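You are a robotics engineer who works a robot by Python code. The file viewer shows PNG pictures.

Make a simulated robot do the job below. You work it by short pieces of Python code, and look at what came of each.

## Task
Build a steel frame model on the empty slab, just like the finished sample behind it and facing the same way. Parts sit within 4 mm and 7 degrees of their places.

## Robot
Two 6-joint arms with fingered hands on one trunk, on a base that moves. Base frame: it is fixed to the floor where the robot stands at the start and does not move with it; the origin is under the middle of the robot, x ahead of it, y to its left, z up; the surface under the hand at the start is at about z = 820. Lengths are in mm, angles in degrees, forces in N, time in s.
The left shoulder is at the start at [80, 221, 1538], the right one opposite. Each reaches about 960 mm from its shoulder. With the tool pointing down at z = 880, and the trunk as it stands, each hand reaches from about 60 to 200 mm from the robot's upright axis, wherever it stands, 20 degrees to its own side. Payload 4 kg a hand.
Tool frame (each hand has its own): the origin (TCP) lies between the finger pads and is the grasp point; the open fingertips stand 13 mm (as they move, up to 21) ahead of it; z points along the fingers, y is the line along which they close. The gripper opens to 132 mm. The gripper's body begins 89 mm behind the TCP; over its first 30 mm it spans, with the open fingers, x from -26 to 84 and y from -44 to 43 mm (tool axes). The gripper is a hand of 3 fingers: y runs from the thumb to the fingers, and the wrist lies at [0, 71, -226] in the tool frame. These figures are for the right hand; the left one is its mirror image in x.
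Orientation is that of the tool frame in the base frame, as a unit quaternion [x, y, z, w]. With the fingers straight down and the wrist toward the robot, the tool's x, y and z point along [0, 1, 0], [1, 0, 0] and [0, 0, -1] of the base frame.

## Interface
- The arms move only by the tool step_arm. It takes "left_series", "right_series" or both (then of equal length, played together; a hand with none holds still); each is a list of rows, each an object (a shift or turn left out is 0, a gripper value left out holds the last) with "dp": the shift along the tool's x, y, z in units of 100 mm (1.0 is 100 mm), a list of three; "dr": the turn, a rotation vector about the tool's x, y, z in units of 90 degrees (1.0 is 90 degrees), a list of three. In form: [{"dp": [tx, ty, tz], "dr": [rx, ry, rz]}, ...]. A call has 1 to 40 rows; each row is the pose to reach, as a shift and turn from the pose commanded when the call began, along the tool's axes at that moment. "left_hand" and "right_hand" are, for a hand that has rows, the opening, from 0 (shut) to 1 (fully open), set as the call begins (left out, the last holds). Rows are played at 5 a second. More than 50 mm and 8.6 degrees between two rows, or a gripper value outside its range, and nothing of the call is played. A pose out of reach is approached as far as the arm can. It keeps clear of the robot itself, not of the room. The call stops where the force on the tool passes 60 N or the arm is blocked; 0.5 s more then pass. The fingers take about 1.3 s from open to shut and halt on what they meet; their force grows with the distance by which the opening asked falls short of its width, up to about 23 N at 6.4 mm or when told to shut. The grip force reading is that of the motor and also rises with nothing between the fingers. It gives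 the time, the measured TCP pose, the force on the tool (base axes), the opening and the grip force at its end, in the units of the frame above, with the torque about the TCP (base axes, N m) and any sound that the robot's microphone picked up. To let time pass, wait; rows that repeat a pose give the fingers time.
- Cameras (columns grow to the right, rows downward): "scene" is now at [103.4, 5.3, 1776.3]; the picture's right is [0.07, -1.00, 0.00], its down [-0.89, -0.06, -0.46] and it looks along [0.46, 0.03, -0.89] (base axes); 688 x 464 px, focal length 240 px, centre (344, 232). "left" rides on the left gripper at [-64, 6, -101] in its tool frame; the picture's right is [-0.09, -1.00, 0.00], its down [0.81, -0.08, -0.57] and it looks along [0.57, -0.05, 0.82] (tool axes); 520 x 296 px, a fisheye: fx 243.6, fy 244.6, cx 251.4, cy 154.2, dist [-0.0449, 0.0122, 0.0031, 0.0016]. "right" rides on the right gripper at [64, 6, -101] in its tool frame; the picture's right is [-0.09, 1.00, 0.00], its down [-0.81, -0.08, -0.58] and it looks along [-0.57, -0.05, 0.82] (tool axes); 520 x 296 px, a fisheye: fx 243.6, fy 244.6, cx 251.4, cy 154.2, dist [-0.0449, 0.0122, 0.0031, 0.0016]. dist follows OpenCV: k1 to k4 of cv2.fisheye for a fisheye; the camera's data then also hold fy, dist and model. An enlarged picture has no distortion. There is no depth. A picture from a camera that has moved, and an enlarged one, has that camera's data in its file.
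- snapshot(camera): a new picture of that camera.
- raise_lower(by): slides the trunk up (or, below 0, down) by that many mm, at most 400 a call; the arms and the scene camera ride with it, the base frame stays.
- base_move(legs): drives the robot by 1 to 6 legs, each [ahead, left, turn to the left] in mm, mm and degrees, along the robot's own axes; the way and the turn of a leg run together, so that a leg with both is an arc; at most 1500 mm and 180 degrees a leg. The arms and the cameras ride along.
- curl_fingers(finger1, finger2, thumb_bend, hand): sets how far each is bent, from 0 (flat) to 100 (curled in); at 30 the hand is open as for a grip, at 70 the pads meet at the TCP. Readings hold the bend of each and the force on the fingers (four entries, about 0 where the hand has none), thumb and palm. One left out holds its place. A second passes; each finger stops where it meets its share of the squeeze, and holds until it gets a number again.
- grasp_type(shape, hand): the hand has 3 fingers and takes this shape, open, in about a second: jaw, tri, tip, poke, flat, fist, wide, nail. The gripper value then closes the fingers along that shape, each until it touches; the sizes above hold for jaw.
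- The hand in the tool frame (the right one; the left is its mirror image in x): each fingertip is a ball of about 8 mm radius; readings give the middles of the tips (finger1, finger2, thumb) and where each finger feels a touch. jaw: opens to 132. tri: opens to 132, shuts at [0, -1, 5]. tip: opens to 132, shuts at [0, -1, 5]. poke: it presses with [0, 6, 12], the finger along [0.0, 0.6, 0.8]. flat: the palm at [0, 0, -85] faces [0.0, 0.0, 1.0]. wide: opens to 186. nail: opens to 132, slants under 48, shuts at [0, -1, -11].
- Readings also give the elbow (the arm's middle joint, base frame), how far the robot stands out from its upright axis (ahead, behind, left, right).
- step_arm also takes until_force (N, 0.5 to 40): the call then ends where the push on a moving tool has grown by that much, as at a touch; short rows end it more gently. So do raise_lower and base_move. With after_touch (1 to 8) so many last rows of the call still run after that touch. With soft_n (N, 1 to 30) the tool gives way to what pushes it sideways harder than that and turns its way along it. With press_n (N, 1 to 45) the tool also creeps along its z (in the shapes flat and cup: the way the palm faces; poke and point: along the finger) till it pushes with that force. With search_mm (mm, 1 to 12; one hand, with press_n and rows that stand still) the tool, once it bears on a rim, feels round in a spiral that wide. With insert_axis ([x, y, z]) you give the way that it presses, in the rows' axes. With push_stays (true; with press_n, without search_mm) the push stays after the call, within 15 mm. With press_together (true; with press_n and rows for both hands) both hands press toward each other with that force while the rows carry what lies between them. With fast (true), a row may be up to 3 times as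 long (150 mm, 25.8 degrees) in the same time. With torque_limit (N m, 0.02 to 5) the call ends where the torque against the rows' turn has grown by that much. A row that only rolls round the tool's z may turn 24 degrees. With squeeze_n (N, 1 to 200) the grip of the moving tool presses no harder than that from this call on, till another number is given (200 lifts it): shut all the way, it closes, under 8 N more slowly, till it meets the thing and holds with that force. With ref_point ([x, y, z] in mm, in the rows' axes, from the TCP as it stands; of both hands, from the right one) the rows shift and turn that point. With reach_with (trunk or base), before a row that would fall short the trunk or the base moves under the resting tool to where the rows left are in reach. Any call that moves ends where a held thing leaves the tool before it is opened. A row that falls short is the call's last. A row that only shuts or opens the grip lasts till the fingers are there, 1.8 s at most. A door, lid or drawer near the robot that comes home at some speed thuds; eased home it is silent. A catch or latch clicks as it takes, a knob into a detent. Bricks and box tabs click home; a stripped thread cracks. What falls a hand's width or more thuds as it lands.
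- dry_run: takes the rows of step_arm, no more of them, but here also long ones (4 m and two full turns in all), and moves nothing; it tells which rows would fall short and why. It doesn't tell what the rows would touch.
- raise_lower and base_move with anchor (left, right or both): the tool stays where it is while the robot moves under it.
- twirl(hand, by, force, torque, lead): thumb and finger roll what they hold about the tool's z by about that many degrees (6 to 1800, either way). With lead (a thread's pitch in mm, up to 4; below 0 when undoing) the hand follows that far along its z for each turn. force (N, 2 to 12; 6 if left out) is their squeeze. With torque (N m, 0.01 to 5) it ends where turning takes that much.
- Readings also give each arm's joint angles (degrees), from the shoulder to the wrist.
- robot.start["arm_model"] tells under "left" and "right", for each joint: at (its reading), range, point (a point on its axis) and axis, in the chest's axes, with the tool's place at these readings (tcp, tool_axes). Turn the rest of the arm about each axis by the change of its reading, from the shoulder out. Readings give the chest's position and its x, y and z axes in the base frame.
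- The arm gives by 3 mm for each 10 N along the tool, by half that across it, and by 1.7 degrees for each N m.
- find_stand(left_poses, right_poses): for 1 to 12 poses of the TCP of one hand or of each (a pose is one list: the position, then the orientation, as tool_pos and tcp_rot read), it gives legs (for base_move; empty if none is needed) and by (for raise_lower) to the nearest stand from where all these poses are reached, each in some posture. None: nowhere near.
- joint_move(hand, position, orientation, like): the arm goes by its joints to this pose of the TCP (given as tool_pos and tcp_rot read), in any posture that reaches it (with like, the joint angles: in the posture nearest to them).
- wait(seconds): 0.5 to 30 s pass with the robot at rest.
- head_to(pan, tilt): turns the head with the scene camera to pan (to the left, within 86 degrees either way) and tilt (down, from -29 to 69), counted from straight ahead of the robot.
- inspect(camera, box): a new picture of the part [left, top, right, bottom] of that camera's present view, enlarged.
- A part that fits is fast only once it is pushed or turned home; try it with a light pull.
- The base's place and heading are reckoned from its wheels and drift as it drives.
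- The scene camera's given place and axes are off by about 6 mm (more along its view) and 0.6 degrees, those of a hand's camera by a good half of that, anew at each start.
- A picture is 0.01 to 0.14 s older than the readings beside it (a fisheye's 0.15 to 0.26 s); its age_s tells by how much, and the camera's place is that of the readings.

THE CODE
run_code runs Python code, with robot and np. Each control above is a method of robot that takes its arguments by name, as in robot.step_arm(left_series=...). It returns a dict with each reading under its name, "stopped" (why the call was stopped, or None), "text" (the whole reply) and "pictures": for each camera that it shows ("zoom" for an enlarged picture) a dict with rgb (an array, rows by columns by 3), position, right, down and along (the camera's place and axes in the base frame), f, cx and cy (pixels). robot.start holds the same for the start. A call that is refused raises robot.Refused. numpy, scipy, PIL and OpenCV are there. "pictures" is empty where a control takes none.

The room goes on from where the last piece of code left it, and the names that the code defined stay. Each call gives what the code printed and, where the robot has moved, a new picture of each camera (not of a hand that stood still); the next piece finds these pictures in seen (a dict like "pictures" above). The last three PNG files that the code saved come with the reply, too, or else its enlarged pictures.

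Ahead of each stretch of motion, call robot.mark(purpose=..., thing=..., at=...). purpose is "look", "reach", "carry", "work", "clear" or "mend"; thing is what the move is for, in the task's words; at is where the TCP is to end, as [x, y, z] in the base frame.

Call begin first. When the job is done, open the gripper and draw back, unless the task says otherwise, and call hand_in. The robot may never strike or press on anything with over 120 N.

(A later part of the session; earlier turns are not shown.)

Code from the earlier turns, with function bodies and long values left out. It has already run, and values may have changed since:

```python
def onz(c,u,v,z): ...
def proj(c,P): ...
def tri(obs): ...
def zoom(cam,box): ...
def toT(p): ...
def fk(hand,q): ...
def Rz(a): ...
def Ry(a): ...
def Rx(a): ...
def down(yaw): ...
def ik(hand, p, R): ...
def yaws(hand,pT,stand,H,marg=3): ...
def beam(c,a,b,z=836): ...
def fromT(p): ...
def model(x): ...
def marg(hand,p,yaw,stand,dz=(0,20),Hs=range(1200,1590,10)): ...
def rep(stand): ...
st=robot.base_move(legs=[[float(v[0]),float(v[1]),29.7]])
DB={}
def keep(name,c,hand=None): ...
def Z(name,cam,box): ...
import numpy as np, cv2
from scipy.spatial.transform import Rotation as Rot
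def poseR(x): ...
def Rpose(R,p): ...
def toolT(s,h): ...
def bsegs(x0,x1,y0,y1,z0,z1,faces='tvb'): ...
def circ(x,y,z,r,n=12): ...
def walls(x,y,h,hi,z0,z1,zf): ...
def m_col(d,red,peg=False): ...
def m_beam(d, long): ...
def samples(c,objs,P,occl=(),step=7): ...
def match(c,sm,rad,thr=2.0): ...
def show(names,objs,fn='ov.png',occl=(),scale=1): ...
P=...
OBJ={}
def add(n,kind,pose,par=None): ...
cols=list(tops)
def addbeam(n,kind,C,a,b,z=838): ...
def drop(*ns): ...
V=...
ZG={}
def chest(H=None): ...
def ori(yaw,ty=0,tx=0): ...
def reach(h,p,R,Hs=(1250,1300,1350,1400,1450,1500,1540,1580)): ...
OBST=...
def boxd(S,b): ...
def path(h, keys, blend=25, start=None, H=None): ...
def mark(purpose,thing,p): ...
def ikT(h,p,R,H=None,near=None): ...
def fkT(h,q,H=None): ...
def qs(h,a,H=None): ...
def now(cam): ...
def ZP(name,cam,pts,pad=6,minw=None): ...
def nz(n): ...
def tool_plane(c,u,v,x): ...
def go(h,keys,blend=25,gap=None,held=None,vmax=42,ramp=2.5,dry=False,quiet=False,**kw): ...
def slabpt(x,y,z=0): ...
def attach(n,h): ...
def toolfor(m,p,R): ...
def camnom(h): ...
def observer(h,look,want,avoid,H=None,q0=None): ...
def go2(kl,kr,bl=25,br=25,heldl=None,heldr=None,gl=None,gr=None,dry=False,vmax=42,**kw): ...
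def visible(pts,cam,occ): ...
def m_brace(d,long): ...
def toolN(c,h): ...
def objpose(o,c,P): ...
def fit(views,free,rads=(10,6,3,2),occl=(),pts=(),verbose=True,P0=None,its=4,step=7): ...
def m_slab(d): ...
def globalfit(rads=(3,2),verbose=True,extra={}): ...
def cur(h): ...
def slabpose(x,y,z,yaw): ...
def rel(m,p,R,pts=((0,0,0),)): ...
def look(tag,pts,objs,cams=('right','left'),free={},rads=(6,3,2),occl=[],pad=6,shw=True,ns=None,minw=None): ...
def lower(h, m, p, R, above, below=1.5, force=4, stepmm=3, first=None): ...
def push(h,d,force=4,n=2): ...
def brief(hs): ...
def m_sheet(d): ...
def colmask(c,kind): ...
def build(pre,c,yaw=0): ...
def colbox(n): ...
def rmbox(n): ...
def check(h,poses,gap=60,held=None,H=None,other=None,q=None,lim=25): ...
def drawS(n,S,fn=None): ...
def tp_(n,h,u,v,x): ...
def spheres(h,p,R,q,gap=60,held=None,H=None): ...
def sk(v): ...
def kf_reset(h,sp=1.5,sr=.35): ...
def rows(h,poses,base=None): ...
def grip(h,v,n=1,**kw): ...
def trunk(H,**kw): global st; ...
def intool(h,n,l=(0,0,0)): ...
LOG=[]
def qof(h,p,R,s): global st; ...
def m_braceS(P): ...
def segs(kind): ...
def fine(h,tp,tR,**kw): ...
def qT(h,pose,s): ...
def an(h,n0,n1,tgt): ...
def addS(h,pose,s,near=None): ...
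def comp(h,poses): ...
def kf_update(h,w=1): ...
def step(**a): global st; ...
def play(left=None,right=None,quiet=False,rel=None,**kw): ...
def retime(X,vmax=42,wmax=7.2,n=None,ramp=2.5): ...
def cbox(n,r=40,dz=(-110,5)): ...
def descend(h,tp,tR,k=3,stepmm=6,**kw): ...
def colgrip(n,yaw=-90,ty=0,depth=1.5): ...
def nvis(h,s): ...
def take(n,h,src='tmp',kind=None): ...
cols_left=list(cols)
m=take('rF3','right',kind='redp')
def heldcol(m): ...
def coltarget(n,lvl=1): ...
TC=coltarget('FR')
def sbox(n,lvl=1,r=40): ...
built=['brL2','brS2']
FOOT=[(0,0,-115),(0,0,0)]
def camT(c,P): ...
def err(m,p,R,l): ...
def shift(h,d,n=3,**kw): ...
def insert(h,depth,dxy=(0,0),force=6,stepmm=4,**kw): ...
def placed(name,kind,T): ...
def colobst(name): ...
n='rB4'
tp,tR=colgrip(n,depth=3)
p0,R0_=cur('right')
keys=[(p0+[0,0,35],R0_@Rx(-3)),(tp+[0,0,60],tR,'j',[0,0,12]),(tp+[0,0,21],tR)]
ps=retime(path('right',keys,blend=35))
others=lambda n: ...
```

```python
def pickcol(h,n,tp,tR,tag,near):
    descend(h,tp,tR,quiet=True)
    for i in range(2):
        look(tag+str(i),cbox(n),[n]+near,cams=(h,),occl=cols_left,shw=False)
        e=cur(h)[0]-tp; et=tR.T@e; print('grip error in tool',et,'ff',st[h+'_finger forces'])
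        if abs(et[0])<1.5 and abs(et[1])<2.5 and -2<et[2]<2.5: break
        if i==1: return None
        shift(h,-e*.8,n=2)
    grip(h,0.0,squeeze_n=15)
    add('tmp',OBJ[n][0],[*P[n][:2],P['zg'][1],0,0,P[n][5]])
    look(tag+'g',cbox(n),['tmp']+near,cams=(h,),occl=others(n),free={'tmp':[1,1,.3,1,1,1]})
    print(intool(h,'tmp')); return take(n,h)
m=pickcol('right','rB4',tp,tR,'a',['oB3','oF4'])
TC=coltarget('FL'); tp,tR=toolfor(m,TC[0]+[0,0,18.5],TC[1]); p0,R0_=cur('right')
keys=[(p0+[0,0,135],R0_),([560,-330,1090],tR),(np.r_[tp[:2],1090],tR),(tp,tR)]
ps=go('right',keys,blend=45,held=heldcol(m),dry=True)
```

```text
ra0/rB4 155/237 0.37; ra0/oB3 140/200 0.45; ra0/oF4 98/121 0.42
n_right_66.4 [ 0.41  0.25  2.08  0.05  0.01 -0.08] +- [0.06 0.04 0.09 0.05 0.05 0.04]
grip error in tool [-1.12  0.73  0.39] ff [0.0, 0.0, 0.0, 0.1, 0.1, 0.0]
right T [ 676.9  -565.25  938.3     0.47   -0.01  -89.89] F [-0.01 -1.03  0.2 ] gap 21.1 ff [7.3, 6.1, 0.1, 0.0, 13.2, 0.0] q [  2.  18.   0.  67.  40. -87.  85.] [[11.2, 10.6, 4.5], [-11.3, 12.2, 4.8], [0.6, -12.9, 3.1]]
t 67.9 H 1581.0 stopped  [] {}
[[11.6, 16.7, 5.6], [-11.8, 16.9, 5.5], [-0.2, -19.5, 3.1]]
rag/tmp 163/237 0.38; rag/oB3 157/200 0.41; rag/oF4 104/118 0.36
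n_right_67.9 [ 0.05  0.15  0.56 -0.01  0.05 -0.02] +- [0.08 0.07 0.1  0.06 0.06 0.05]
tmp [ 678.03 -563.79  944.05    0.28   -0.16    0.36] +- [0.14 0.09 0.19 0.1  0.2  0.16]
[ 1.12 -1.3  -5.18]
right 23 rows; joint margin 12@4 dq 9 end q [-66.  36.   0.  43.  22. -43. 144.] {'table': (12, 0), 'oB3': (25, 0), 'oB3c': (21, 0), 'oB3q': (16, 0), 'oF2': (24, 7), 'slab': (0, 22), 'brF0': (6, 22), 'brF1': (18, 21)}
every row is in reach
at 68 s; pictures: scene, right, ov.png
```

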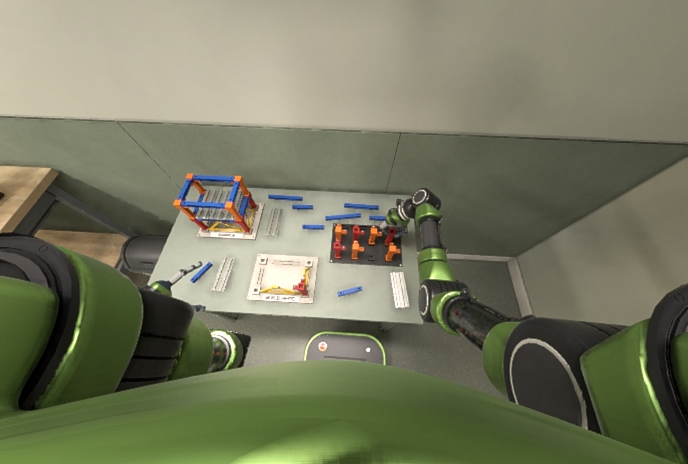

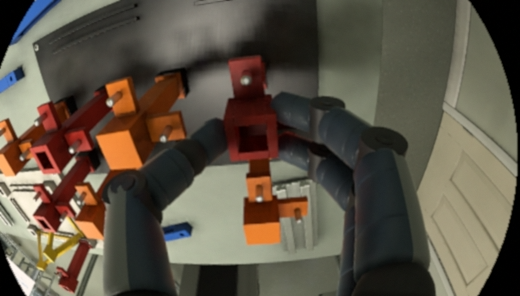

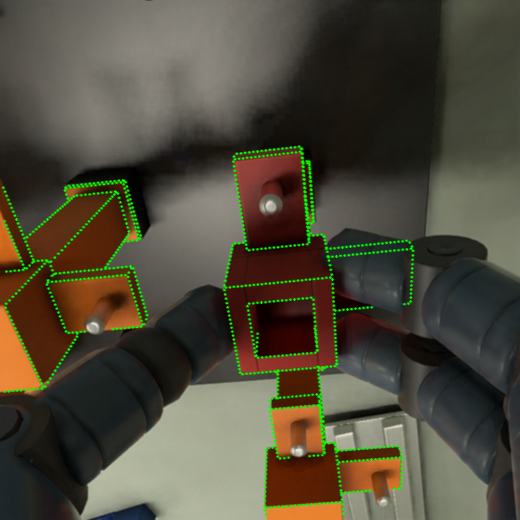

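```python
tp,tR=toolfor(m,TC[0]+[0,0,20],TC[1])
keys=[(p0+[0,0,135],R0_),([560,-330,1090],tR),(np.r_[tp[:2],1090],tR),(tp,tR)]
mark('carry','red column',tp-[0,0,20])
go('right',keys,blend=45,held=heldcol(m))
vv=look('b',sbox('FL'),[m,'slab'],free={m:[1,1,1,2,2,2]},occl=built,rads=(10,6,3,2))
rel(m,*TC,FOOT)
```

```text
right 23 rows; joint margin 12@4 dq 9 end q [-66.  35.   0.  43.  22. -43. 144.] {'table': (12, 0), 'oB3': (25, 0), 'oB3c': (21, 0), 'oB3q': (16, 0), 'oF2': (24, 7), 'slab': (2, 22), 'brF0': (7, 22), 'brF1': (18, 22)}
right T [426.95 -26.37 964.6    0.38  -0.34 -90.26] F [ 0.46  0.2  -0.8 ] gap 21.1 ff [6.7, 6.2, 0.1, 0.0, 13.1, 0.0] q [-66.  35.   0.  44.  22. -44. 145.] [[10.7, 11.3, 4.6], [-10.1, 11.6, 5.1], [0.4, -12.9, 3.9]]
t 73.0 H 1579.8 stopped  [] {}
err [ 0.41 -3.31 -2.07] [-0.05 -0.12 -0.05]
rb/rB4_h 158/219 0.33; rb/slab 191/217 0.10; lb/rB4_h 155/206 0.42; lb/slab 558/642 0.22
n_right_73.0 [ 0.71  1.28 -0.06  0.02  0.01 -0.  ] +- [0.16 0.19 0.23 0.09 0.07 0.06]
n_left_73.0 [ 0.36  0.23 -0.23  0.01 -0.03 -0.14] +- [0.19 0.17 0.25 0.04 0.04 0.03]
rB4_h [-0.83  1.82  5.16  1.25  0.85 91.22] +- [0.05 0.11 0.2  0.07 0.09 0.14]
rel rot [0.92 0.49 0.89] [ 0.81 -0.66 17.87] [ 1.81 -2.5  17.85]
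at 73 s; pictures: scene, right, ov.png
```

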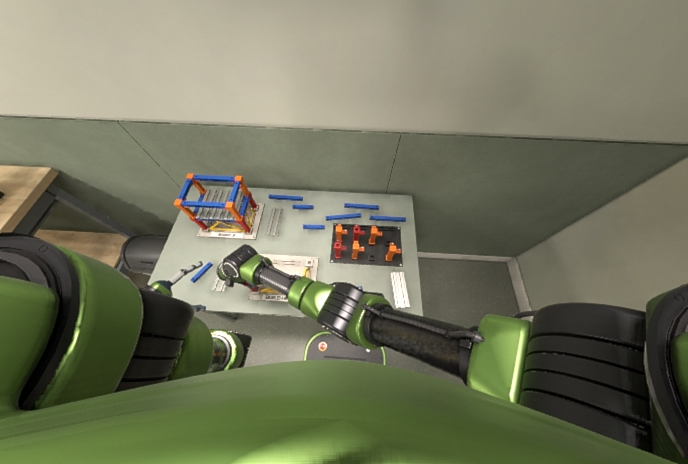

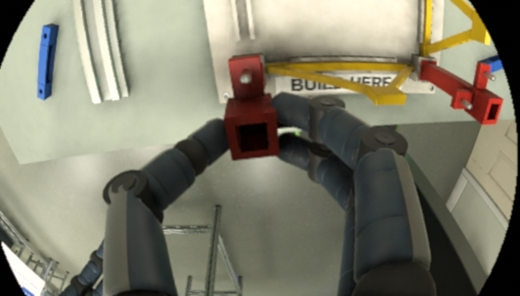

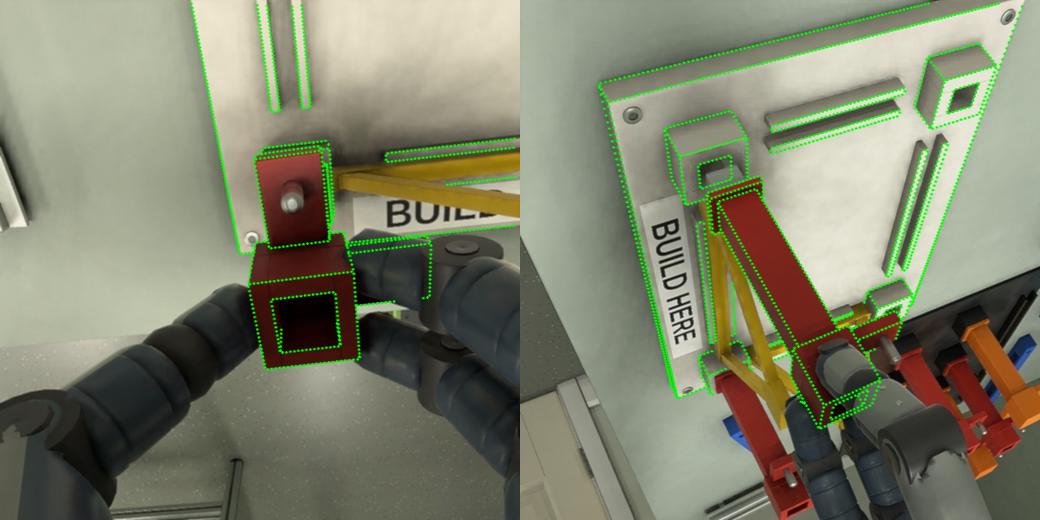

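```python
mark('work','red column',toolfor(m,*TC)[0])
insert('right',21,(-1.3,1.3))
vv=look('c',sbox('FL'),[m,'slab'],free={m:[1,1,1,2,2,2]},occl=built,shw=True)
rel(m,*TC,FOOT)
```

```text
right T [426.05 -20.9  947.2    0.38  -0.34 -90.26] F [ 0.48 -1.77  1.3 ] gap 21.1 ff [8.1, 6.7, 0.0, 0.1, 13.9, 0.0] q [-66.  38.   0.  36.  24. -39. 142.] [[10.5, 10.8, 5.1], [-10.2, 10.5, 5.1], [-0.2, -12.9, 2.7]]
t 75.2 H 1579.7 stopped stopped in row 6 (right hand): the force on the tool changed by as much as was asked; the commanded pose now l [] {}
rc/rB4_h 133/192 0.45; rc/slab 196/221 0.10; lc/rB4_h 110/208 0.54; lc/slab 544/620 0.21
n_right_75.2 [-0.11  0.94  0.01  0.04 -0.01  0.  ] +- [0.17 0.17 0.28 0.09 0.08 0.06]
n_left_75.2 [ 0.22 -0.21 -0.34 -0.01 -0.03 -0.14] +- [0.2  0.18 0.26 0.04 0.05 0.03]
rB4_h [-1.24  1.53  4.99  0.18  0.77 90.6 ] +- [0.07 0.14 0.25 0.11 0.11 0.18]
rel rot [-0.12  0.38  0.28] [-0.97  2.8   0.35] [-0.2   3.03  0.35]
at 75 s; pictures: scene, right, ov.png
```

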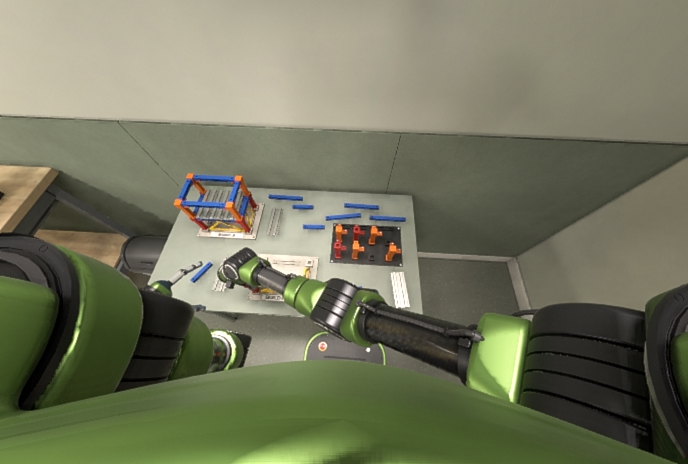

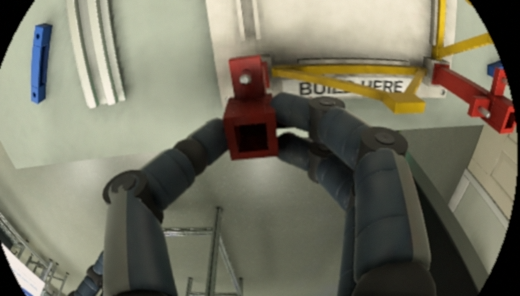

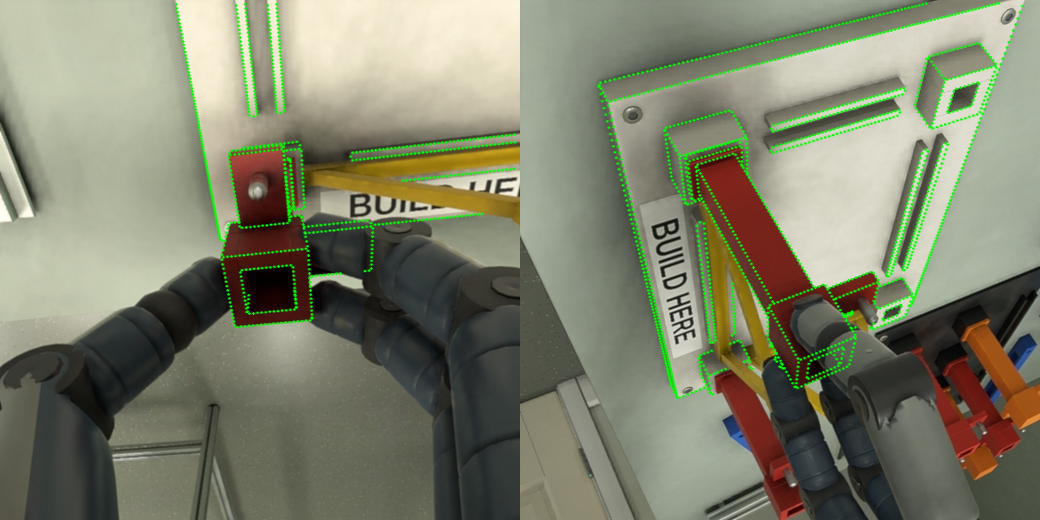

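```python
mark('clear','red column',cur('right')[0]+[0,0,30])
grip('right',0.26)
placed('cFL','red',TC); colobst('cFL')
vv=look('d',sbox('FL'),['cFL','slab'],free={'cFL':[1,1,1,1,1,2]},occl=built,shw=True)
rel('cFL',*TC,FOOT); print(intool('right','cFL'))
```

```text
right T [425.64 -21.01 947.1    0.36  -0.45 -90.37] F [ 0.67 -0.04 -0.8 ] gap 35.2 ff [0.2, 0.1, 0.0, 0.1, 0.1, 0.0] q [-66.  37.   0.  37.  24. -39. 142.] 
t 76.3 H 1579.8 stopped  [] {}
[[13.1, 24.4, 5.8], [-11.8, 24.6, 5.8], [0.0, -25.8, 3.3]]
rd/cFL 135/176 0.32; rd/slab 187/223 0.10; ld/cFL 153/204 0.35; ld/slab 538/617 0.22
n_right_76.3 [-0.16  0.77  0.38  0.05 -0.    0.11] +- [0.16 0.17 0.27 0.09 0.08 0.06]
n_left_76.3 [ 0.43  0.22 -0.07  0.01 -0.02 -0.14] +- [0.19 0.18 0.25 0.04 0.05 0.03]
cFL [426.25 -21.19 952.29  -0.27  -0.56   0.95] +- [0.14 0.18 0.16 0.13 0.1  0.18]
rel rot [-0.26 -0.56  0.88] [-0.26  0.02  0.45] [-1.39  0.55  0.44]
[ 0.8   0.98 -4.8 ]
at 76 s; pictures: scene, right, ov.png
```

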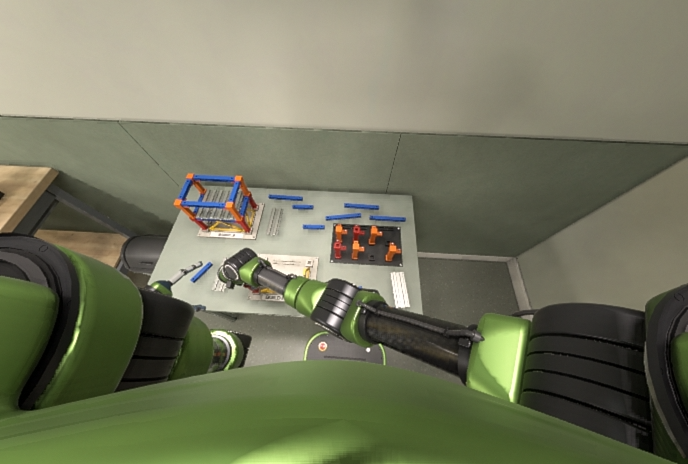

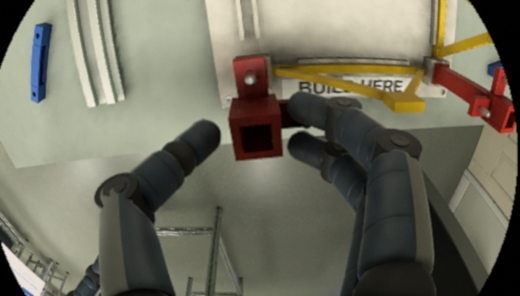

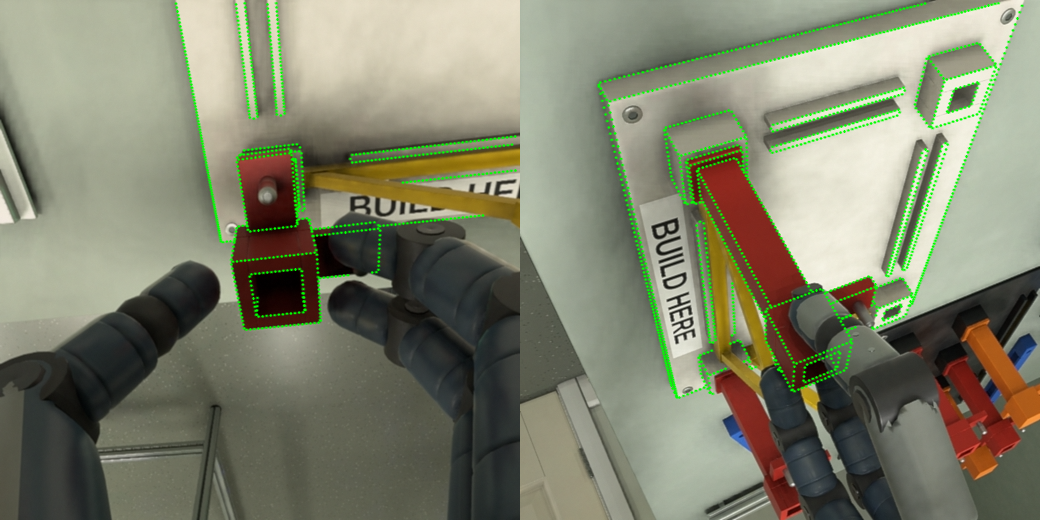

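```python
def mg(h,p,R,H): return ikT(h,p,R,H)[0]
def row(lbl,h,p,yaw,tys=(0,),Hs=(1250,1300,1400,1480,1540,1585),dz=0):
    for ty in tys:
        out=[]
        for H in Hs:
            m,q=ikT(h,np.array(p,float),ori(yaw,ty),H); m2=mg(h,np.array(p,float)+[0,0,dz],ori(yaw,ty),H)
            out.append('%d:%s'%(H,'--' if q is None else '%d(%d,%d)'%(min(m,m2),q[3],q[6])))
        print('%-9s'%lbl,h[0],'yaw',round(yaw),'ty',ty,' '.join(out))
hi=(1480,1540,1585)
row('oFR','right',slabpt(-65,-100,204),0,(0,10,15),hi,20)
row('oFR','left',slabpt(-65,-100,204),90,(0,-8),hi,20)
for n in('oF2','oB1'): row(n,'left',[*P[n][:2],940],0,(0,-8),hi,20); row(n,'left',[*P[n][:2],940],-90,(0,),hi,20)
row('oBR','left',slabpt(65,-100,204),90,(0,),hi,20)
row('oBL','left',slabpt(65,100,204),180,(0,),hi,20); row('oFL','right',slabpt(-65,100,204),-90,(0,),hi,20)
for z in(98,202):
    row('Rside%d'%z,'left',slabpt(0,-100,z),90,(0,),hi,15); row('Rside%d'%z,'left',slabpt(0,-100,z),-90,(0,8),hi,15); row('Rside%d'%z,'right',slabpt(0,-100,z),-90,(0,),hi,15)
    row('Lside%d'%z,'left',slabpt(0,100,z),-90,(0,),hi,15)
    row('front%d'%z,'right',slabpt(-65,0,z),180,dz=15); row('back%d'%z,'right',slabpt(65,0,z),180,dz=15); row('front%d'%z,'left',slabpt(-65,0,z),180,dz=15)
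for n,hs in dict(b5=['right'],b4=['right'],b3=['right'],lb1=['left'],lb2=['left'],b2=['left','right'],bRF=['left','right']).items():
    for h in hs: row(n,h,[*P[n][:2],834],P[n][5]+90,(0,8,-8) if n in('lb2','b2','b5') and (h=='left' or n=='b5') else (0,))
```

```text
oFR       r yaw 0 ty 0 1480:-22(94,80) 1540:-16(88,72) 1585:-11(82,66)
oFR       r yaw 0 ty 10 1480:-18(101,75) 1540:-12(94,66) 1585:-7(89,60)
oFR       r yaw 0 ty 15 1480:-15(103,71) 1540:-9(97,63) 1585:-4(91,57)
oFR       l yaw 90 ty 0 1480:-8(141,111) 1540:0(133,102) 1585:6(127,96)
oFR       l yaw 90 ty -8 1480:-1(144,103) 1540:7(136,94) 1585:13(130,88)
oF2       l yaw 0 ty 0 1480:-20(71,36) 1540:-11(60,31) 1585:-3(49,28)
oF2       l yaw 0 ty -8 1480:-18(75,32) 1540:-10(64,27) 1585:-2(53,23)
oF2       l yaw -90 ty 0 1480:-8(78,-66) 1540:0(67,-59) 1585:6(57,-55)
oB1       l yaw 0 ty 0 1480:-18(58,22) 1540:-8(44,18) 1585:2(23,15)
oB1       l yaw 0 ty -8 1480:-18(61,18) 1540:-8(47,13) 1585:1(29,10)
oB1       l yaw -90 ty 0 1480:0(71,-74) 1540:8(60,-67) 1585:15(48,-62)
oBR       l yaw 90 ty 0 1480:-6(120,112) 1540:1(114,104) 1585:6(108,99)
oBL       l yaw 180 ty 0 1480:12(126,158) 1540:15(120,155) 1585:18(114,152)
oFL       r yaw -90 ty 0 1480:15(76,155) 1540:17(69,153) 1585:20(62,150)
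Rside98   l yaw 90 ty 0 1480:6(118,98) 1540:14(109,91) 1585:20(101,86)
Rside98   l yaw -90 ty 0 1480:-4(115,-86) 1540:3(106,-78) 1585:9(98,-73)
Rside98   l yaw -90 ty 8 1480:1(119,-79) 1540:8(110,-71) 1585:14(102,-66)
Rside98   r yaw -90 ty 0 1480:34(94,136) 1540:38(85,131) 1585:42(77,127)
Lside98   l yaw -90 ty 0 1480:18(117,-112) 1540:26(108,-106) 1585:32(100,-101)
front98   r yaw 180 ty 0 1250:2(97,-132) 1300:6(95,-127) 1400:17(87,-118) 1480:27(77,-111) 1540:35(67,-104) 1585:35(57,-99)
back98    r yaw 180 ty 0 1250:13(84,-135) 1300:17(81,-132) 1400:29(73,-124) 1480:39(61,-117) 1540:46(48,-110) 1585:30(32,-101)
front98   l yaw 180 ty 0 1250:-15(161,172) 1300:-11(157,169) 1400:0(145,164) 1480:10(133,160) 1540:13(123,158) 1585:15(115,155)
Rside202  l yaw 90 ty 0 1480:-6(131,112) 1540:1(124,104) 1585:6(118,98)
Rside202  l yaw -90 ty 0 1480:-16(128,-102) 1540:-9(121,-92) 1585:-4(115,-85)
Rside202  l yaw -90 ty 8 1480:-11(132,-94) 1540:-4(125,-85) 1585:1(119,-78)
Rside202  r yaw -90 ty 0 1480:22(106,144) 1540:30(100,139) 1585:34(94,136)
Lside202  l yaw -90 ty 0 1480:4(129,-125) 1540:12(123,-117) 1585:18(117,-112)
front202  r yaw 180 ty 0 1250:-6(99,-141) 1300:-2(99,-136) 1400:6(95,-128) 1480:14(90,-120) 1540:21(83,-115) 1585:27(77,-111)
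back202   r yaw 180 ty 0 1250:4(85,-142) 1300:8(85,-139) 1400:17(81,-132) 1480:26(75,-126) 1540:33(68,-121) 1585:39(61,-117)
front202  l yaw 180 ty 0 1250:-39(163,-173) 1300:-25(164,177) 1400:-12(157,169) 1480:-3(148,165) 1540:4(140,162) 1585:10(133,160)
b5        r yaw 180 ty 0 1250:-2(83,-174) 1300:-2(78,-174) 1400:0(63,-172) 1480:1(42,-170) 1540:-- 1585:--
b5        r yaw 180 ty 8 1250:-3(81,-175) 1300:-1(76,-173) 1400:2(61,-169) 1480:10(39,-161) 1540:-- 1585:--
b5        r yaw 180 ty -8 1250:-2(83,-174) 1300:-2(78,-174) 1400:-4(63,-176) 1480:-7(42,-179) 1540:-- 1585:--
b4        r yaw 179 ty 0 1250:11(55,-160) 1300:13(48,-158) 1400:-- 1480:-- 1540:-- 1585:--
b3        r yaw 190 ty 0 1250:7(68,-164) 1300:8(62,-163) 1400:13(43,-158) 1480:-- 1540:-- 1585:--
lb1       l yaw 179 ty 0 1250:5(50,166) 1300:6(42,165) 1400:-- 1480:-- 1540:-- 1585:--
lb2       l yaw 183 ty 0 1250:-7(72,-179) 1300:-7(67,-179) 1400:-7(49,-179) 1480:-- 1540:-- 1585:--
lb2       l yaw 183 ty 8 1250:-7(72,-179) 1300:-7(66,179) 1400:-3(49,175) 1480:-- 1540:-- 1585:--
lb2       l yaw 183 ty -8 1250:-6(72,0) 1300:-6(66,-178) 1400:-2(48,-174) 1480:-- 1540:-- 1585:--
b2        l yaw 182 ty 0 1250:-1(99,-173) 1300:-1(94,-173) 1400:0(81,-171) 1480:2(66,-169) 1540:5(50,-166) 1585:12(28,-159)
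b2        l yaw 182 ty 8 1250:0(100,-172) 1300:-1(95,-173) 1400:-2(82,-174) 1480:-4(67,-176) 1540:-6(50,-178) 1585:-3(28,-4)
b2        l yaw 182 ty -8 1250:-2(98,5) 1300:0(93,-172) 1400:3(80,-168) 1480:8(64,-163) 1540:15(47,-156) 1585:19(21,-136)
b2        r yaw 182 ty 0 1250:29(61,-142) 1300:32(54,-139) 1400:26(28,-126) 1480:-- 1540:-- 1585:--
bRF       l yaw 198 ty 0 1250:6(130,-130) 1300:14(125,-124) 1400:27(112,-113) 1480:38(98,-105) 1540:46(86,-98) 1585:52(76,-92)
bRF       r yaw 198 ty 0 1250:9(137,-160) 1300:14(131,-157) 1400:20(117,-151) 1480:25(104,-146) 1540:30(92,-141) 1585:35(82,-136)
at 76 s; pictures: none, as the robot has not moved
```

```python
def go2(kl,kr,bl=25,br=25,heldl=None,heldr=None,gl=None,gr=None,dry=False,vmax=42,dl=0,dr=0,**kw):
    XL=path('left',kl,blend=bl);XR=path('right',kr,blend=br); a=[cur('left')]*dl+retime(XL,vmax=vmax);b=[cur('right')]*dr+retime(XR,vmax=vmax); n=max(len(a),len(b))
    a=a+[a[-1]]*(n-len(a)); b=b+[b[-1]]*(n-len(b))
    check('left',a,gl or st['left_finger_gap'],heldl,other=b); check('right',b,gr or st['right_finger_gap'],heldr,other=a)
    if dry: print(robot.dry_run(left_series=rows('left',a[:40]),right_series=rows('right',b[:40]))['text'].split('\nleft fingertips')[0]); return a,b
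    play(left=a,right=b,**kw)
    for h,x in(('left',a),('right',b)): print('err',h,np.array2string(cur(h)[0]-x[-1][0],precision=2),np.array2string(np.degrees(Rot.from_matrix(cur(h)[1]@x[-1][1].T).as_rotvec()),precision=2))
qw=ikT('right',[860,-440,905],ori(178.7),1300)[1]; print(qw); qw[0]=4
RW=fkT('right',qw)[:2]; print(RW[0])
p0,R0_=cur('right')
kr=[(p0+[0,0,60],R0_),([520,-330,1080],ori(-90)),(*RW,'j')]
n='rF1'; tp,tR=colgrip(n,depth=2)
kl=[(tp+[0,0,55],tR@Ry(4),'j',[0,0,40]),(tp+[0,0,21],tR)]
a,b=go2(kl,kr,bl=35,br=50,gl=60,dry=True,dl=6)
print(len(a))
for x,y in list(zip(a,b))[::4]: print(x[0],qs('left',x),y[0],qs('right',y))
```

```text
[ -16.79   44.96    0.     63.12  -11.98  -69.53 -162.  ]
[ 880.46 -691.04 1185.84]
left 50 rows; joint margin -0@31 dq 6 end q [ -29.   15.    0.   75.  -36. -109.  -66.] {'rF1': (21, 47), 'rF1q': (18, 47), 'oF2': (20, 47)}
right 50 rows; joint margin 10@49 dq 13 end q [   4.   45.    0.   63.  -12.  -69. -162.] {'cFL': (4, 0), 'cFLb': (17, 0), 'cFLc': (12, 0), 'cFLp': (19, 0), 'cFLq': (3, 0), 'wall': (49, 49)}
every row is in reach
50
[ 390.73  111.47 1010.13] [  85.    2.    0.   83.   75. -103.  109.] [425.53 -20.39 955.82] [-66.  36.   0.  40.  23. -41. 143.]
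[ 390.73  111.47 1010.13] [  85.    2.    0.   83.   75. -103.  109.] [ 456.31 -121.28 1031.14] [-58.  19.   0.  81.  22. -66. 145.]
[408.01 107.21 998.15] [  80.    3.    0.   84.   70. -104.  102.] [ 503.85 -276.86 1067.56] [-41.   7.   0. 104.  30. -83. 134.]
[448.34  98.05 981.35] [  67.    4.    0.   87.   58. -107.   85.] [ 599.78 -342.98 1086.5 ] [-30.   8.   0. 105.  29. -87. 106.]
[493.58  83.82 976.61] [  55.    5.    0.   89.   47. -109.   67.] [ 696.05 -357.61 1112.85] [-26.  12.   0. 100.  25. -85.  76.]
[542.73  57.29 979.24] [  44.    6.    0.   90.   36. -112.   50.] [ 772.66 -367.43 1149.77] [-22.  16.   0.  95.  20. -83.  45.]
[590.16  14.44 984.84] [  32.    7.    0.   90.   24. -114.   31.] [ 826.36 -373.89 1184.16] [-19.  20.   0.  91.  15. -81.  15.]
[628.58 -44.32 989.98] [  21.    8.    0.   90.   12. -115.   12.] [ 859.12 -382.71 1205.35] [-15.  25.   0.  86.  10. -79. -16.]
[ 651.76 -114.46  992.73] [   9.    9.    0.   89.    0. -115.   -7.] [ 875.98 -402.64 1208.97] [-11.  29.   0.  81.   6. -77. -46.]
[ 656.44 -188.95  992.96] [  -2.   10.    0.   88.  -11. -115.  -25.] [ 882.6  -442.29 1198.42] [ -7.  33.   0.  77.   1. -75. -76.]
[ 642.95 -260.51  992.46] [ -14.   11.    0.   87.  -23. -114.  -44.] [ 883.57 -506.61 1183.42] [  -3.   37.    0.   72.   -3.  -73. -105.]
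[ 614.54 -323.76  994.73] [ -26.   12.    0.   84.  -35. -112.  -62.] [ 882.08 -594.32 1176.3 ] [   1.   41.    0.   67.   -8.  -71. -135.]
[ 603.11 -341.98  962.97] [ -29.   15.    0.   75.  -36. -109.  -66.] [ 880.53 -685.7  1184.93] [   4.   45.    0.   63.  -12.  -69. -160.]
at 76 s; pictures: scene
```

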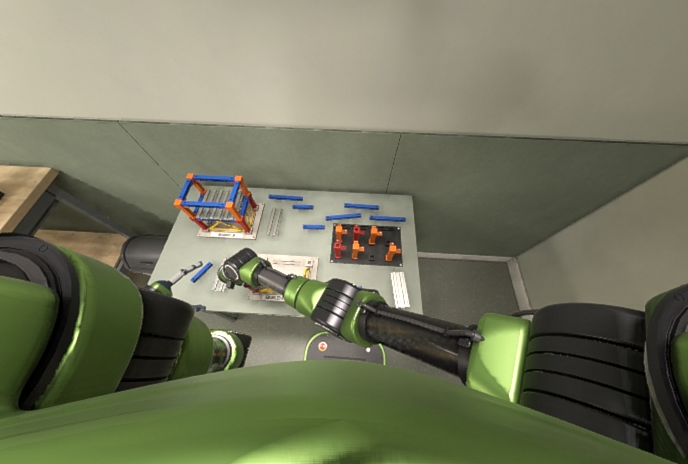

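```python
RW=fkT('right',[3,28,0,80,-4,-80,-55])[:2]; print(RW[0])
kr=[(p0+[0,0,60],R0_),([520,-330,1080],ori(-90)),(*RW,'j')]
kl=[(tp+[0,0,55],tR@Ry(4),'j',[0,0,25]),(tp+[0,0,21],tR)]
a,b=go2(kl,kr,bl=35,br=50,gl=40,dry=True,dl=5)
if len(a)<=40:
    mark('reach','red column',tp)
    go2(kl,kr,bl=35,br=50,gl=40,dl=5,left_hand=0.26)
    vv=look('e',cbox('rF1'),['rF1','oF2','oB1','rB2'],cams=('left',),occl=cols_left,rads=(16,10,5,3,2),ns=[2,2,2,.15,.15,.15])
    print(intool('left','rF1'))
```

```text
[ 885.72 -597.78 1163.03]
left 47 rows; joint margin 2@32 dq 6 end q [ -29.   15.    0.   75.  -36. -109.  -66.] {'rF1': (13, 46), 'rF1q': (17, 46)}
right 47 rows; joint margin 24@2 dq 13 end q [  3.  28.   0.  80.  -4. -80. -55.] {'cFL': (4, 0), 'cFLb': (17, 0), 'cFLc': (11, 0), 'cFLp': (19, 0), 'cFLq': (3, 0)}
every row is in reach
at 76 s; pictures: scene
```

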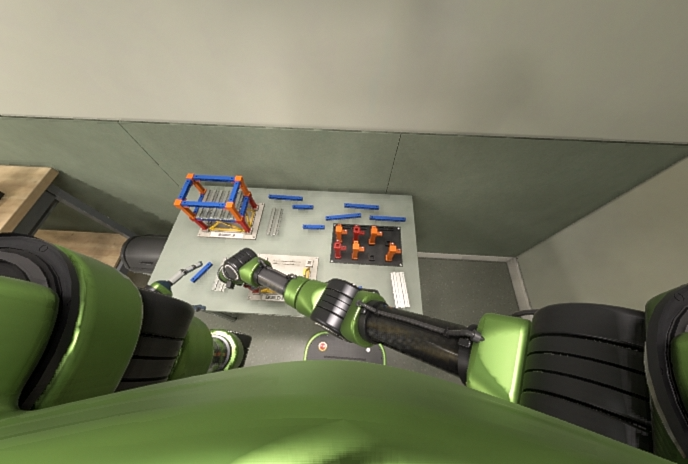

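```python
def retime(X,vmax=42,wmax=8.35,n=None,ramp=2.5):
    Rr=Rot.from_quat(X[:,3:]); d=np.maximum(np.linalg.norm(np.diff(X[:,:3],axis=0),axis=1)/vmax,np.degrees((Rr[:-1].inv()*Rr[1:]).magnitude())/wmax)
    s=np.r_[0,np.cumsum(d+1e-9)]; N=n or max(2,int(np.ceil(s[-1]+ramp)))
    if n is None and s[-1]<ramp: N=max(2,int(np.ceil(2*np.sqrt(s[-1]*ramp))))
    t=(np.arange(N*20)+.5)/20; v=np.minimum(1,np.minimum(t,N-t)/ramp); u=np.cumsum(v)[19::20]; u=u/u[-1]*s[-1]
    Y=np.stack([np.interp(u,s,X[:,i]) for i in range(7)],1)
    return [(y[:3],Rot.from_quat(y[3:]).as_matrix()) for y in Y]
a,b=go2(kl,kr,bl=35,br=50,gl=40,dry=True,dl=3)
if len(a)<=40:
    mark('reach','red column',tp)
    go2(kl,kr,bl=35,br=50,gl=40,dl=3,left_hand=0.26)
    vv=look('e',cbox('rF1'),['rF1','oF2','oB1','rB2'],cams=('left',),occl=cols_left,rads=(16,10,5,3,2),ns=[2,2,2,.15,.15,.15])
    print(intool('left','rF1'))
```

```text
left 40 rows; joint margin 2@27 dq 6 end q [ -29.   15.    0.   75.  -36. -109.  -66.] {'rF1': (13, 39), 'rF1q': (17, 39)}
right 40 rows; joint margin 24@2 dq 13 end q [  3.  28.   0.  80.  -4. -80. -55.] {'cFL': (4, 0), 'cFLb': (17, 0), 'cFLc': (11, 0), 'cFLp': (19, 0), 'cFLq': (3, 0)}
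every row is in reach
left 40 rows; joint margin 2@27 dq 6 end q [ -29.   15.    0.   75.  -36. -109.  -66.] {'rF1': (13, 39), 'rF1q': (17, 39)}
right 40 rows; joint margin 24@2 dq 13 end q [  3.  28.   0.  80.  -4. -80. -55.] {'cFL': (4, 0), 'cFLb': (17, 0), 'cFLc': (11, 0), 'cFLp': (19, 0), 'cFLq': (3, 0)}
left T [ 603.4  -343.26  961.7     0.19   -0.17  -90.  ] F [ 0.97  0.48 -0.1 ] gap 34.4 ff [0.0, 0.0, 0.1, 0.1, 0.0, 0.0] q [ -30.   14.    0.   76.  -36. -108.  -66.] 
right T [ 886.04 -597.67 1164.2   -38.78  -47.05   78.41] F [-0.68 -0.19 -0.1 ] gap 35.3 ff [0.0, 0.1, 0.0, 0.1, 0.0, 0.1] q [  3.  27.   0.  82.  -4. -80. -55.] 
t 85.6 H 1579.8 stopped  [] {}
err left [ 0.29 -1.28 -1.27] [-0.17 -0.19 -0.2 ]
err right [0.32 0.11 1.17] [ 0.15 -0.25 -0.18]
le/rF1 212/262 0.36; le/oF2 49/83 0.68; le/oB1 83/92 0.35; le/rB2 14/110 0.40
n_left_85.6 [ 1.08 -1.68  0.55  0.03 -0.12 -0.02] +- [0.09 0.05 0.14 0.04 0.04 0.05]
[-1.47 -3.4  18.27]
at 86 s; pictures: scene, right, left, ov.png
```

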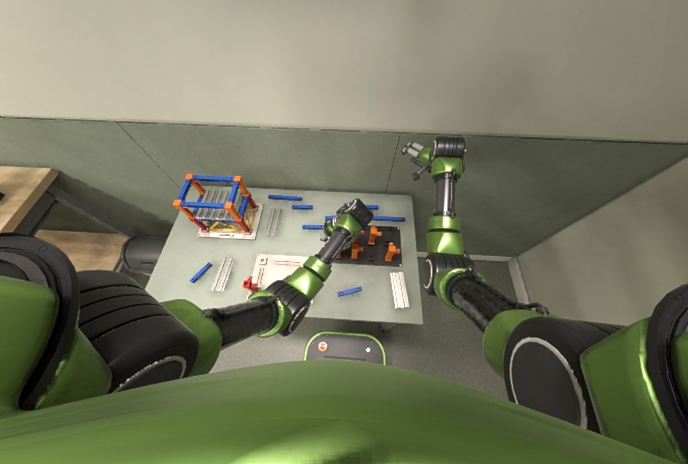

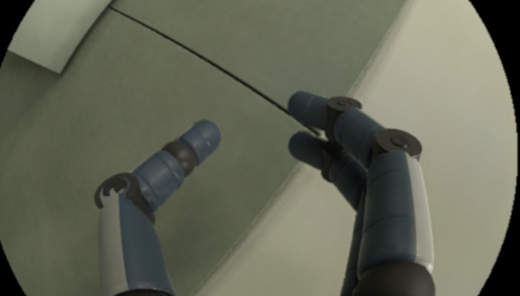

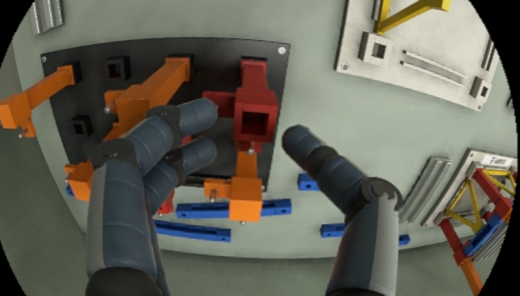

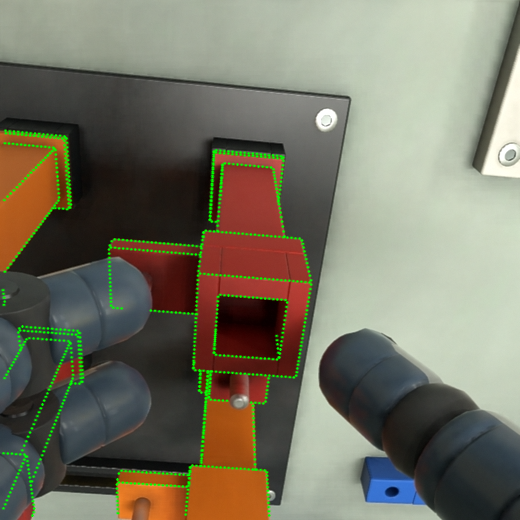

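```python
ZP('le2','left',[slabpt(x,y,0) for x in(-30,100) for y in(-135,120)]); DB['le2']['occl']=list(built)
DB['le']['occl']=list(cols_left)
V.update({'le':['rF1','oF2','oB1'],'le2':['slab'],'rZ':['rB4','oB3','oF4'],'rb':['slab'],'lb':['slab']})
DB['rZ']['occl']=[c for c in cols if c!='rF3']; DB['rb']['occl']=DB['lb']['occl']=['rB4_h','brL2','brS2','cFR']
ZG['rF3']=ZG['rB4']=1
globalfit((4,2),verbose=3); print(P[nz('le')],intool('left','rF1'))
tp,tR=colgrip('rF1',depth=2)
m=pickcol('left','rF1',tp,tR,'f',['oB1','oF2'])
```

```text
slab [ 492.55 -121.74  848.      0.      0.      0.13] +- [0.21 0.2  0.62 0.04]
zg [837.9  944.02 921.75] +- [0.64 0.63 9.  ]
cam_scene [ 1.15  2.85 -2.56  0.4  -0.04  0.05] +- [0.82 0.84 0.98 0.07 0.07 0.07]
cam_left [ 0.46  0.93 -4.   -0.04  0.16  0.28] +- [0.42 0.6  0.53 0.04 0.05 0.05]
cam_right [-1.34  3.81  0.31 -0.05 -0.27  0.32] +- [0.2  0.4  0.55 0.03 0.04 0.04]
dcol [ 11.94   7.44  25.48  20.13  33.93   7.9    8.73 100.92   3.21   7.    13.  ] +- [0.01 0.02 0.07 0.06 0.04 0.02 0.02 0.13 0.18 1.   2.  ]
dbeam [11.76  7.98 17.2   3.31 39.05 22.  ] +- [0.07 0.02 0.09 0.03 0.06]
dbrace [12.86  3.93 16.02 94.97 49.05  4.02  9.6   7.22 16.04  7.84  3.19  2.94] +- [0.06 0.02 3.   0.3  0.13 0.02 0.27 2.12 2.13 0.34 0.09 0.02]
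dslab [ 65.02 100.08  14.9    7.38  16.3   99.9  135.01  10.42  59.91  34.78   4.71   8.45   8.11] +- [0.05 0.08 0.02 0.04 0.06 0.07 0.1  0.09 0.1  0.09 0.02 0.02 0.05]
[ 0.75 -1.21  0.43  0.   -0.08  0.03] [-1.14 -2.92 18.1 ]
lf0/rF1 186/240 0.32; lf0/oB1 81/83 0.38; lf0/oF2 48/95 0.56
n_left_86.9 [ 0.61  1.5   0.43  0.08  0.04 -0.05] +- [0.09 0.04 0.12 0.04 0.05 0.05]
grip error in tool [-1.76 -2.81 -1.11] ff [0.1, 0.1, 0.1, 0.0, 0.0, 0.0]
lf1/rF1 199/247 0.29; lf1/oB1 58/72 0.39; lf1/oF2 49/86 0.53
n_left_87.5 [ 0.32  0.93 -1.23  0.07  0.03 -0.02] +- [0.09 0.04 0.14 0.04 0.05 0.05]
grip error in tool [-0.81 -1.19  0.95] ff [0.0, 0.1, 0.1, 0.0, 0.0, 0.0]
left T [ 602.31 -341.95  942.1    -0.27    0.31  -90.  ] F [ 0.25 -1.18 -0.1 ] gap 20.9 ff [6.6, 6.4, 0.0, 0.0, 12.8, 0.0] q [ -29.   15.    0.   71.  -36. -106.  -64.] [[-12.5, 11.6, 4.8], [12.2, 12.2, 5.4], [-0.2, -11.9, 3.3]]
t 88.8 H 1579.7 stopped  [] {}
[[-12.6, 17.3, 5.0], [12.5, 18.1, 5.7], [-0.2, -17.8, 3.2]]
lfg/tmp 188/249 0.30; lfg/oB1 75/80 0.41; lfg/oF2 57/98 0.36
n_left_88.8 [ 0.63  0.25 -0.77  0.01 -0.   -0.01] +- [0.17 0.12 0.15 0.07 0.09 0.08]
tmp [ 602.95 -341.61  944.18    0.28    0.03    0.02] +- [0.2  0.13 0.21 0.09 0.12 0.19]
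[-0.   -0.11 -2.86]
at 89 s; pictures: scene, left, ov.png
```

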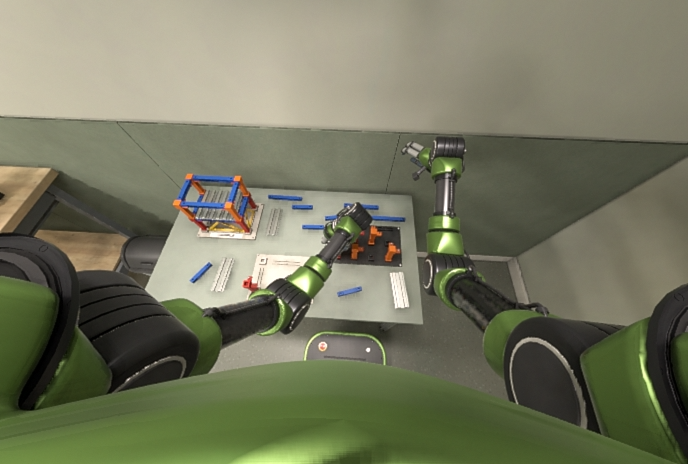

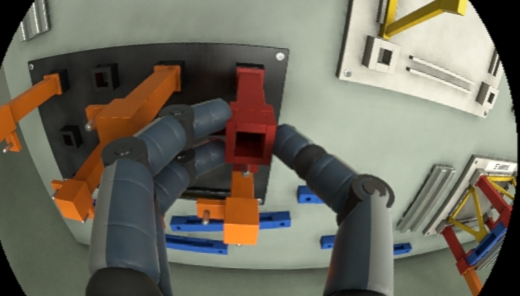

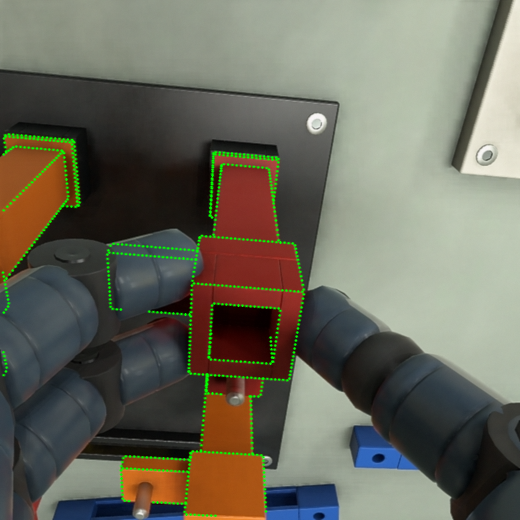

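```python
TC=coltarget('BR'); tp,tR=toolfor(m,TC[0]+[0,0,20],TC[1]); p0,R0_=cur('left')
keys=[(p0+[0,0,34],R0_),([603,-285,980],R0_),(tp+[12,0,8],tR,'J'),(tp,tR)]
ps=go('left',keys,blend=24,held=heldcol(m),dry=True,vmax=36)
for x in ps[::3]: print(x[0],qs('left',x),'foot',x[0]+x[1]@[0,0,116])
```

```text
left 28 rows; joint margin 5@1 dq 8 end q [  5.  -3.   0.  98.  40. -97.  90.] {'table': (11, 0), 'slab': (2, 27), 'brR0': (7, 27), 'brR1': (11, 27), 'brR2': (21, 27), 'brR4': (22, 27)}
every row is in reach
[ 602.94 -341.65  948.44] [ -29.   15.    0.   73.  -36. -107.  -65.] foot [ 602.39 -341.    832.44]
[ 602.07 -283.26  979.92] [ -22.    9.    0.   87.  -37. -109.  -71.] foot [ 606.34 -286.69  864.05]
[ 597.61 -274.69  979.54] [ -18.    3.    0.   95.  -27. -109.  -50.] foot [ 625.35 -290.99  868.09]
[ 593.24 -266.33  979.16] [ -15.   -2.    0.  100.  -16. -108.  -27.] foot [ 640.77 -283.59  874.76]
[ 588.93 -258.1   978.79] [ -13.   -5.    0.  103.   -5. -106.   -3.] foot [ 648.56 -266.99  879.69]
[ 584.67 -249.95  978.42] [ -11.   -7.    0.  104.    5. -104.   20.] foot [ 646.2  -246.26  880.16]
[ 580.45 -241.87  978.06] [  -9.   -6.    0.  104.   16. -102.   42.] foot [ 633.3  -227.58  875.79]
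[ 576.23 -233.82  977.7 ] [  -4.   -5.    0.  103.   25. -100.   63.] foot [ 611.66 -216.57  868.6 ]
[ 572.02 -225.76  977.33] [  1.  -2.   0. 100.  35. -98.  82.] foot [ 584.91 -216.73  862.41]
[ 557.79 -221.49  969.14] [  5.  -3.   0.  98.  40. -97.  90.] foot [ 558.28 -221.57  853.14]
at 89 s; pictures: scene
```

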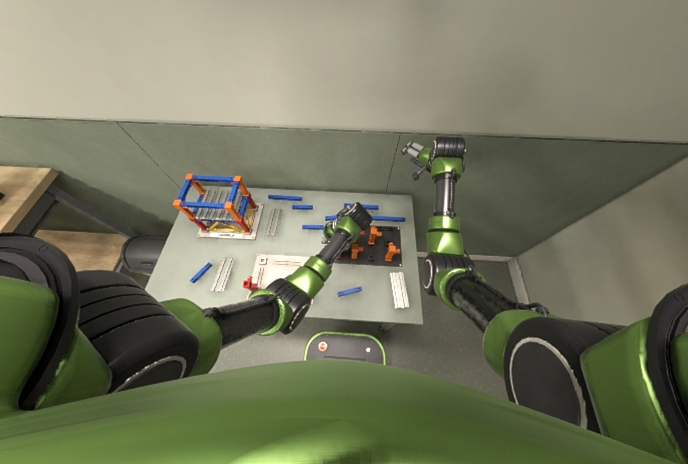

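```python
keys=[(p0+[0,0,40],R0_),([603,-285,983],R0_),(tp+[12,0,8],tR,'J'),(tp,tR)]
ps=retime(path('left',keys,blend=20),vmax=26,ramp=3); print(np.array([x[0]-p0 for x in ps[:5]]),len(ps)); check('left',ps,21,heldcol(m))
mark('carry','red column',tp-[0,0,20])
play(left=ps)
vv=look('g',sbox('BR'),[m,'slab'],cams=('left','scene'),free={m:[1,1,1,2,2,2]},occl=built,rads=(10,6,3,2))
rel(m,*TC,FOOT); print(cur('left')[0]-tp)
```

```text
[[ 0.    0.    4.26]
 [ 0.    0.04 17.04]
 [ 0.01  5.04 37.03]
 [ 0.03 29.98 40.88]
 [-0.19 55.48 41.58]] 30
left 30 rows; joint margin 4@2 dq 8 end q [  5.  -3.   0.  98.  40. -97.  90.] {'table': (8, 0), 'oF2': (25, 0), 'slab': (2, 29), 'brR0': (7, 29), 'brR1': (11, 29), 'brR2': (21, 29), 'brR4': (22, 29)}
left T [ 558.5  -219.83  969.6    -0.14   -0.08   90.11] F [-0.22  0.01 -0.5 ] gap 21.7 ff [7.0, 6.9, 0.1, 0.0, 13.9, 0.0] q [  5.  -2.   0.  97.  40. -96.  90.] [[-12.5, 11.9, 6.0], [11.8, 12.3, 4.9], [0.2, -12.0, 3.2]]
t 95.3 H 1579.8 stopped  [] {}
lg/rF1_h 163/225 0.41; lg/slab 213/371 0.17; sg/rF1_h 75/120 0.56; sg/slab 291/488 0.19
n_left_95.3 [ 0.74 -0.54 -0.23 -0.19 -0.14 -0.22] +- [0.16 0.17 0.3  0.07 0.08 0.05]
n_scene_95.3 [ 0.35 -0.35  0.24  0.01  0.03 -0.01] +- [0.69 0.67 0.62 0.04 0.04 0.05]
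rF1_h [ 0.56  0.57  2.22  1.58 -0.15 89.86] +- [0.05 0.13 0.2  0.06 0.09 0.18]
rel rot [-1.7  -0.13 -0.39] [ 1.13 -1.62 19.63] [ 0.89  1.79 19.58]
[1.46 1.12 0.23]
at 95 s; pictures: scene, left, ov.png
```

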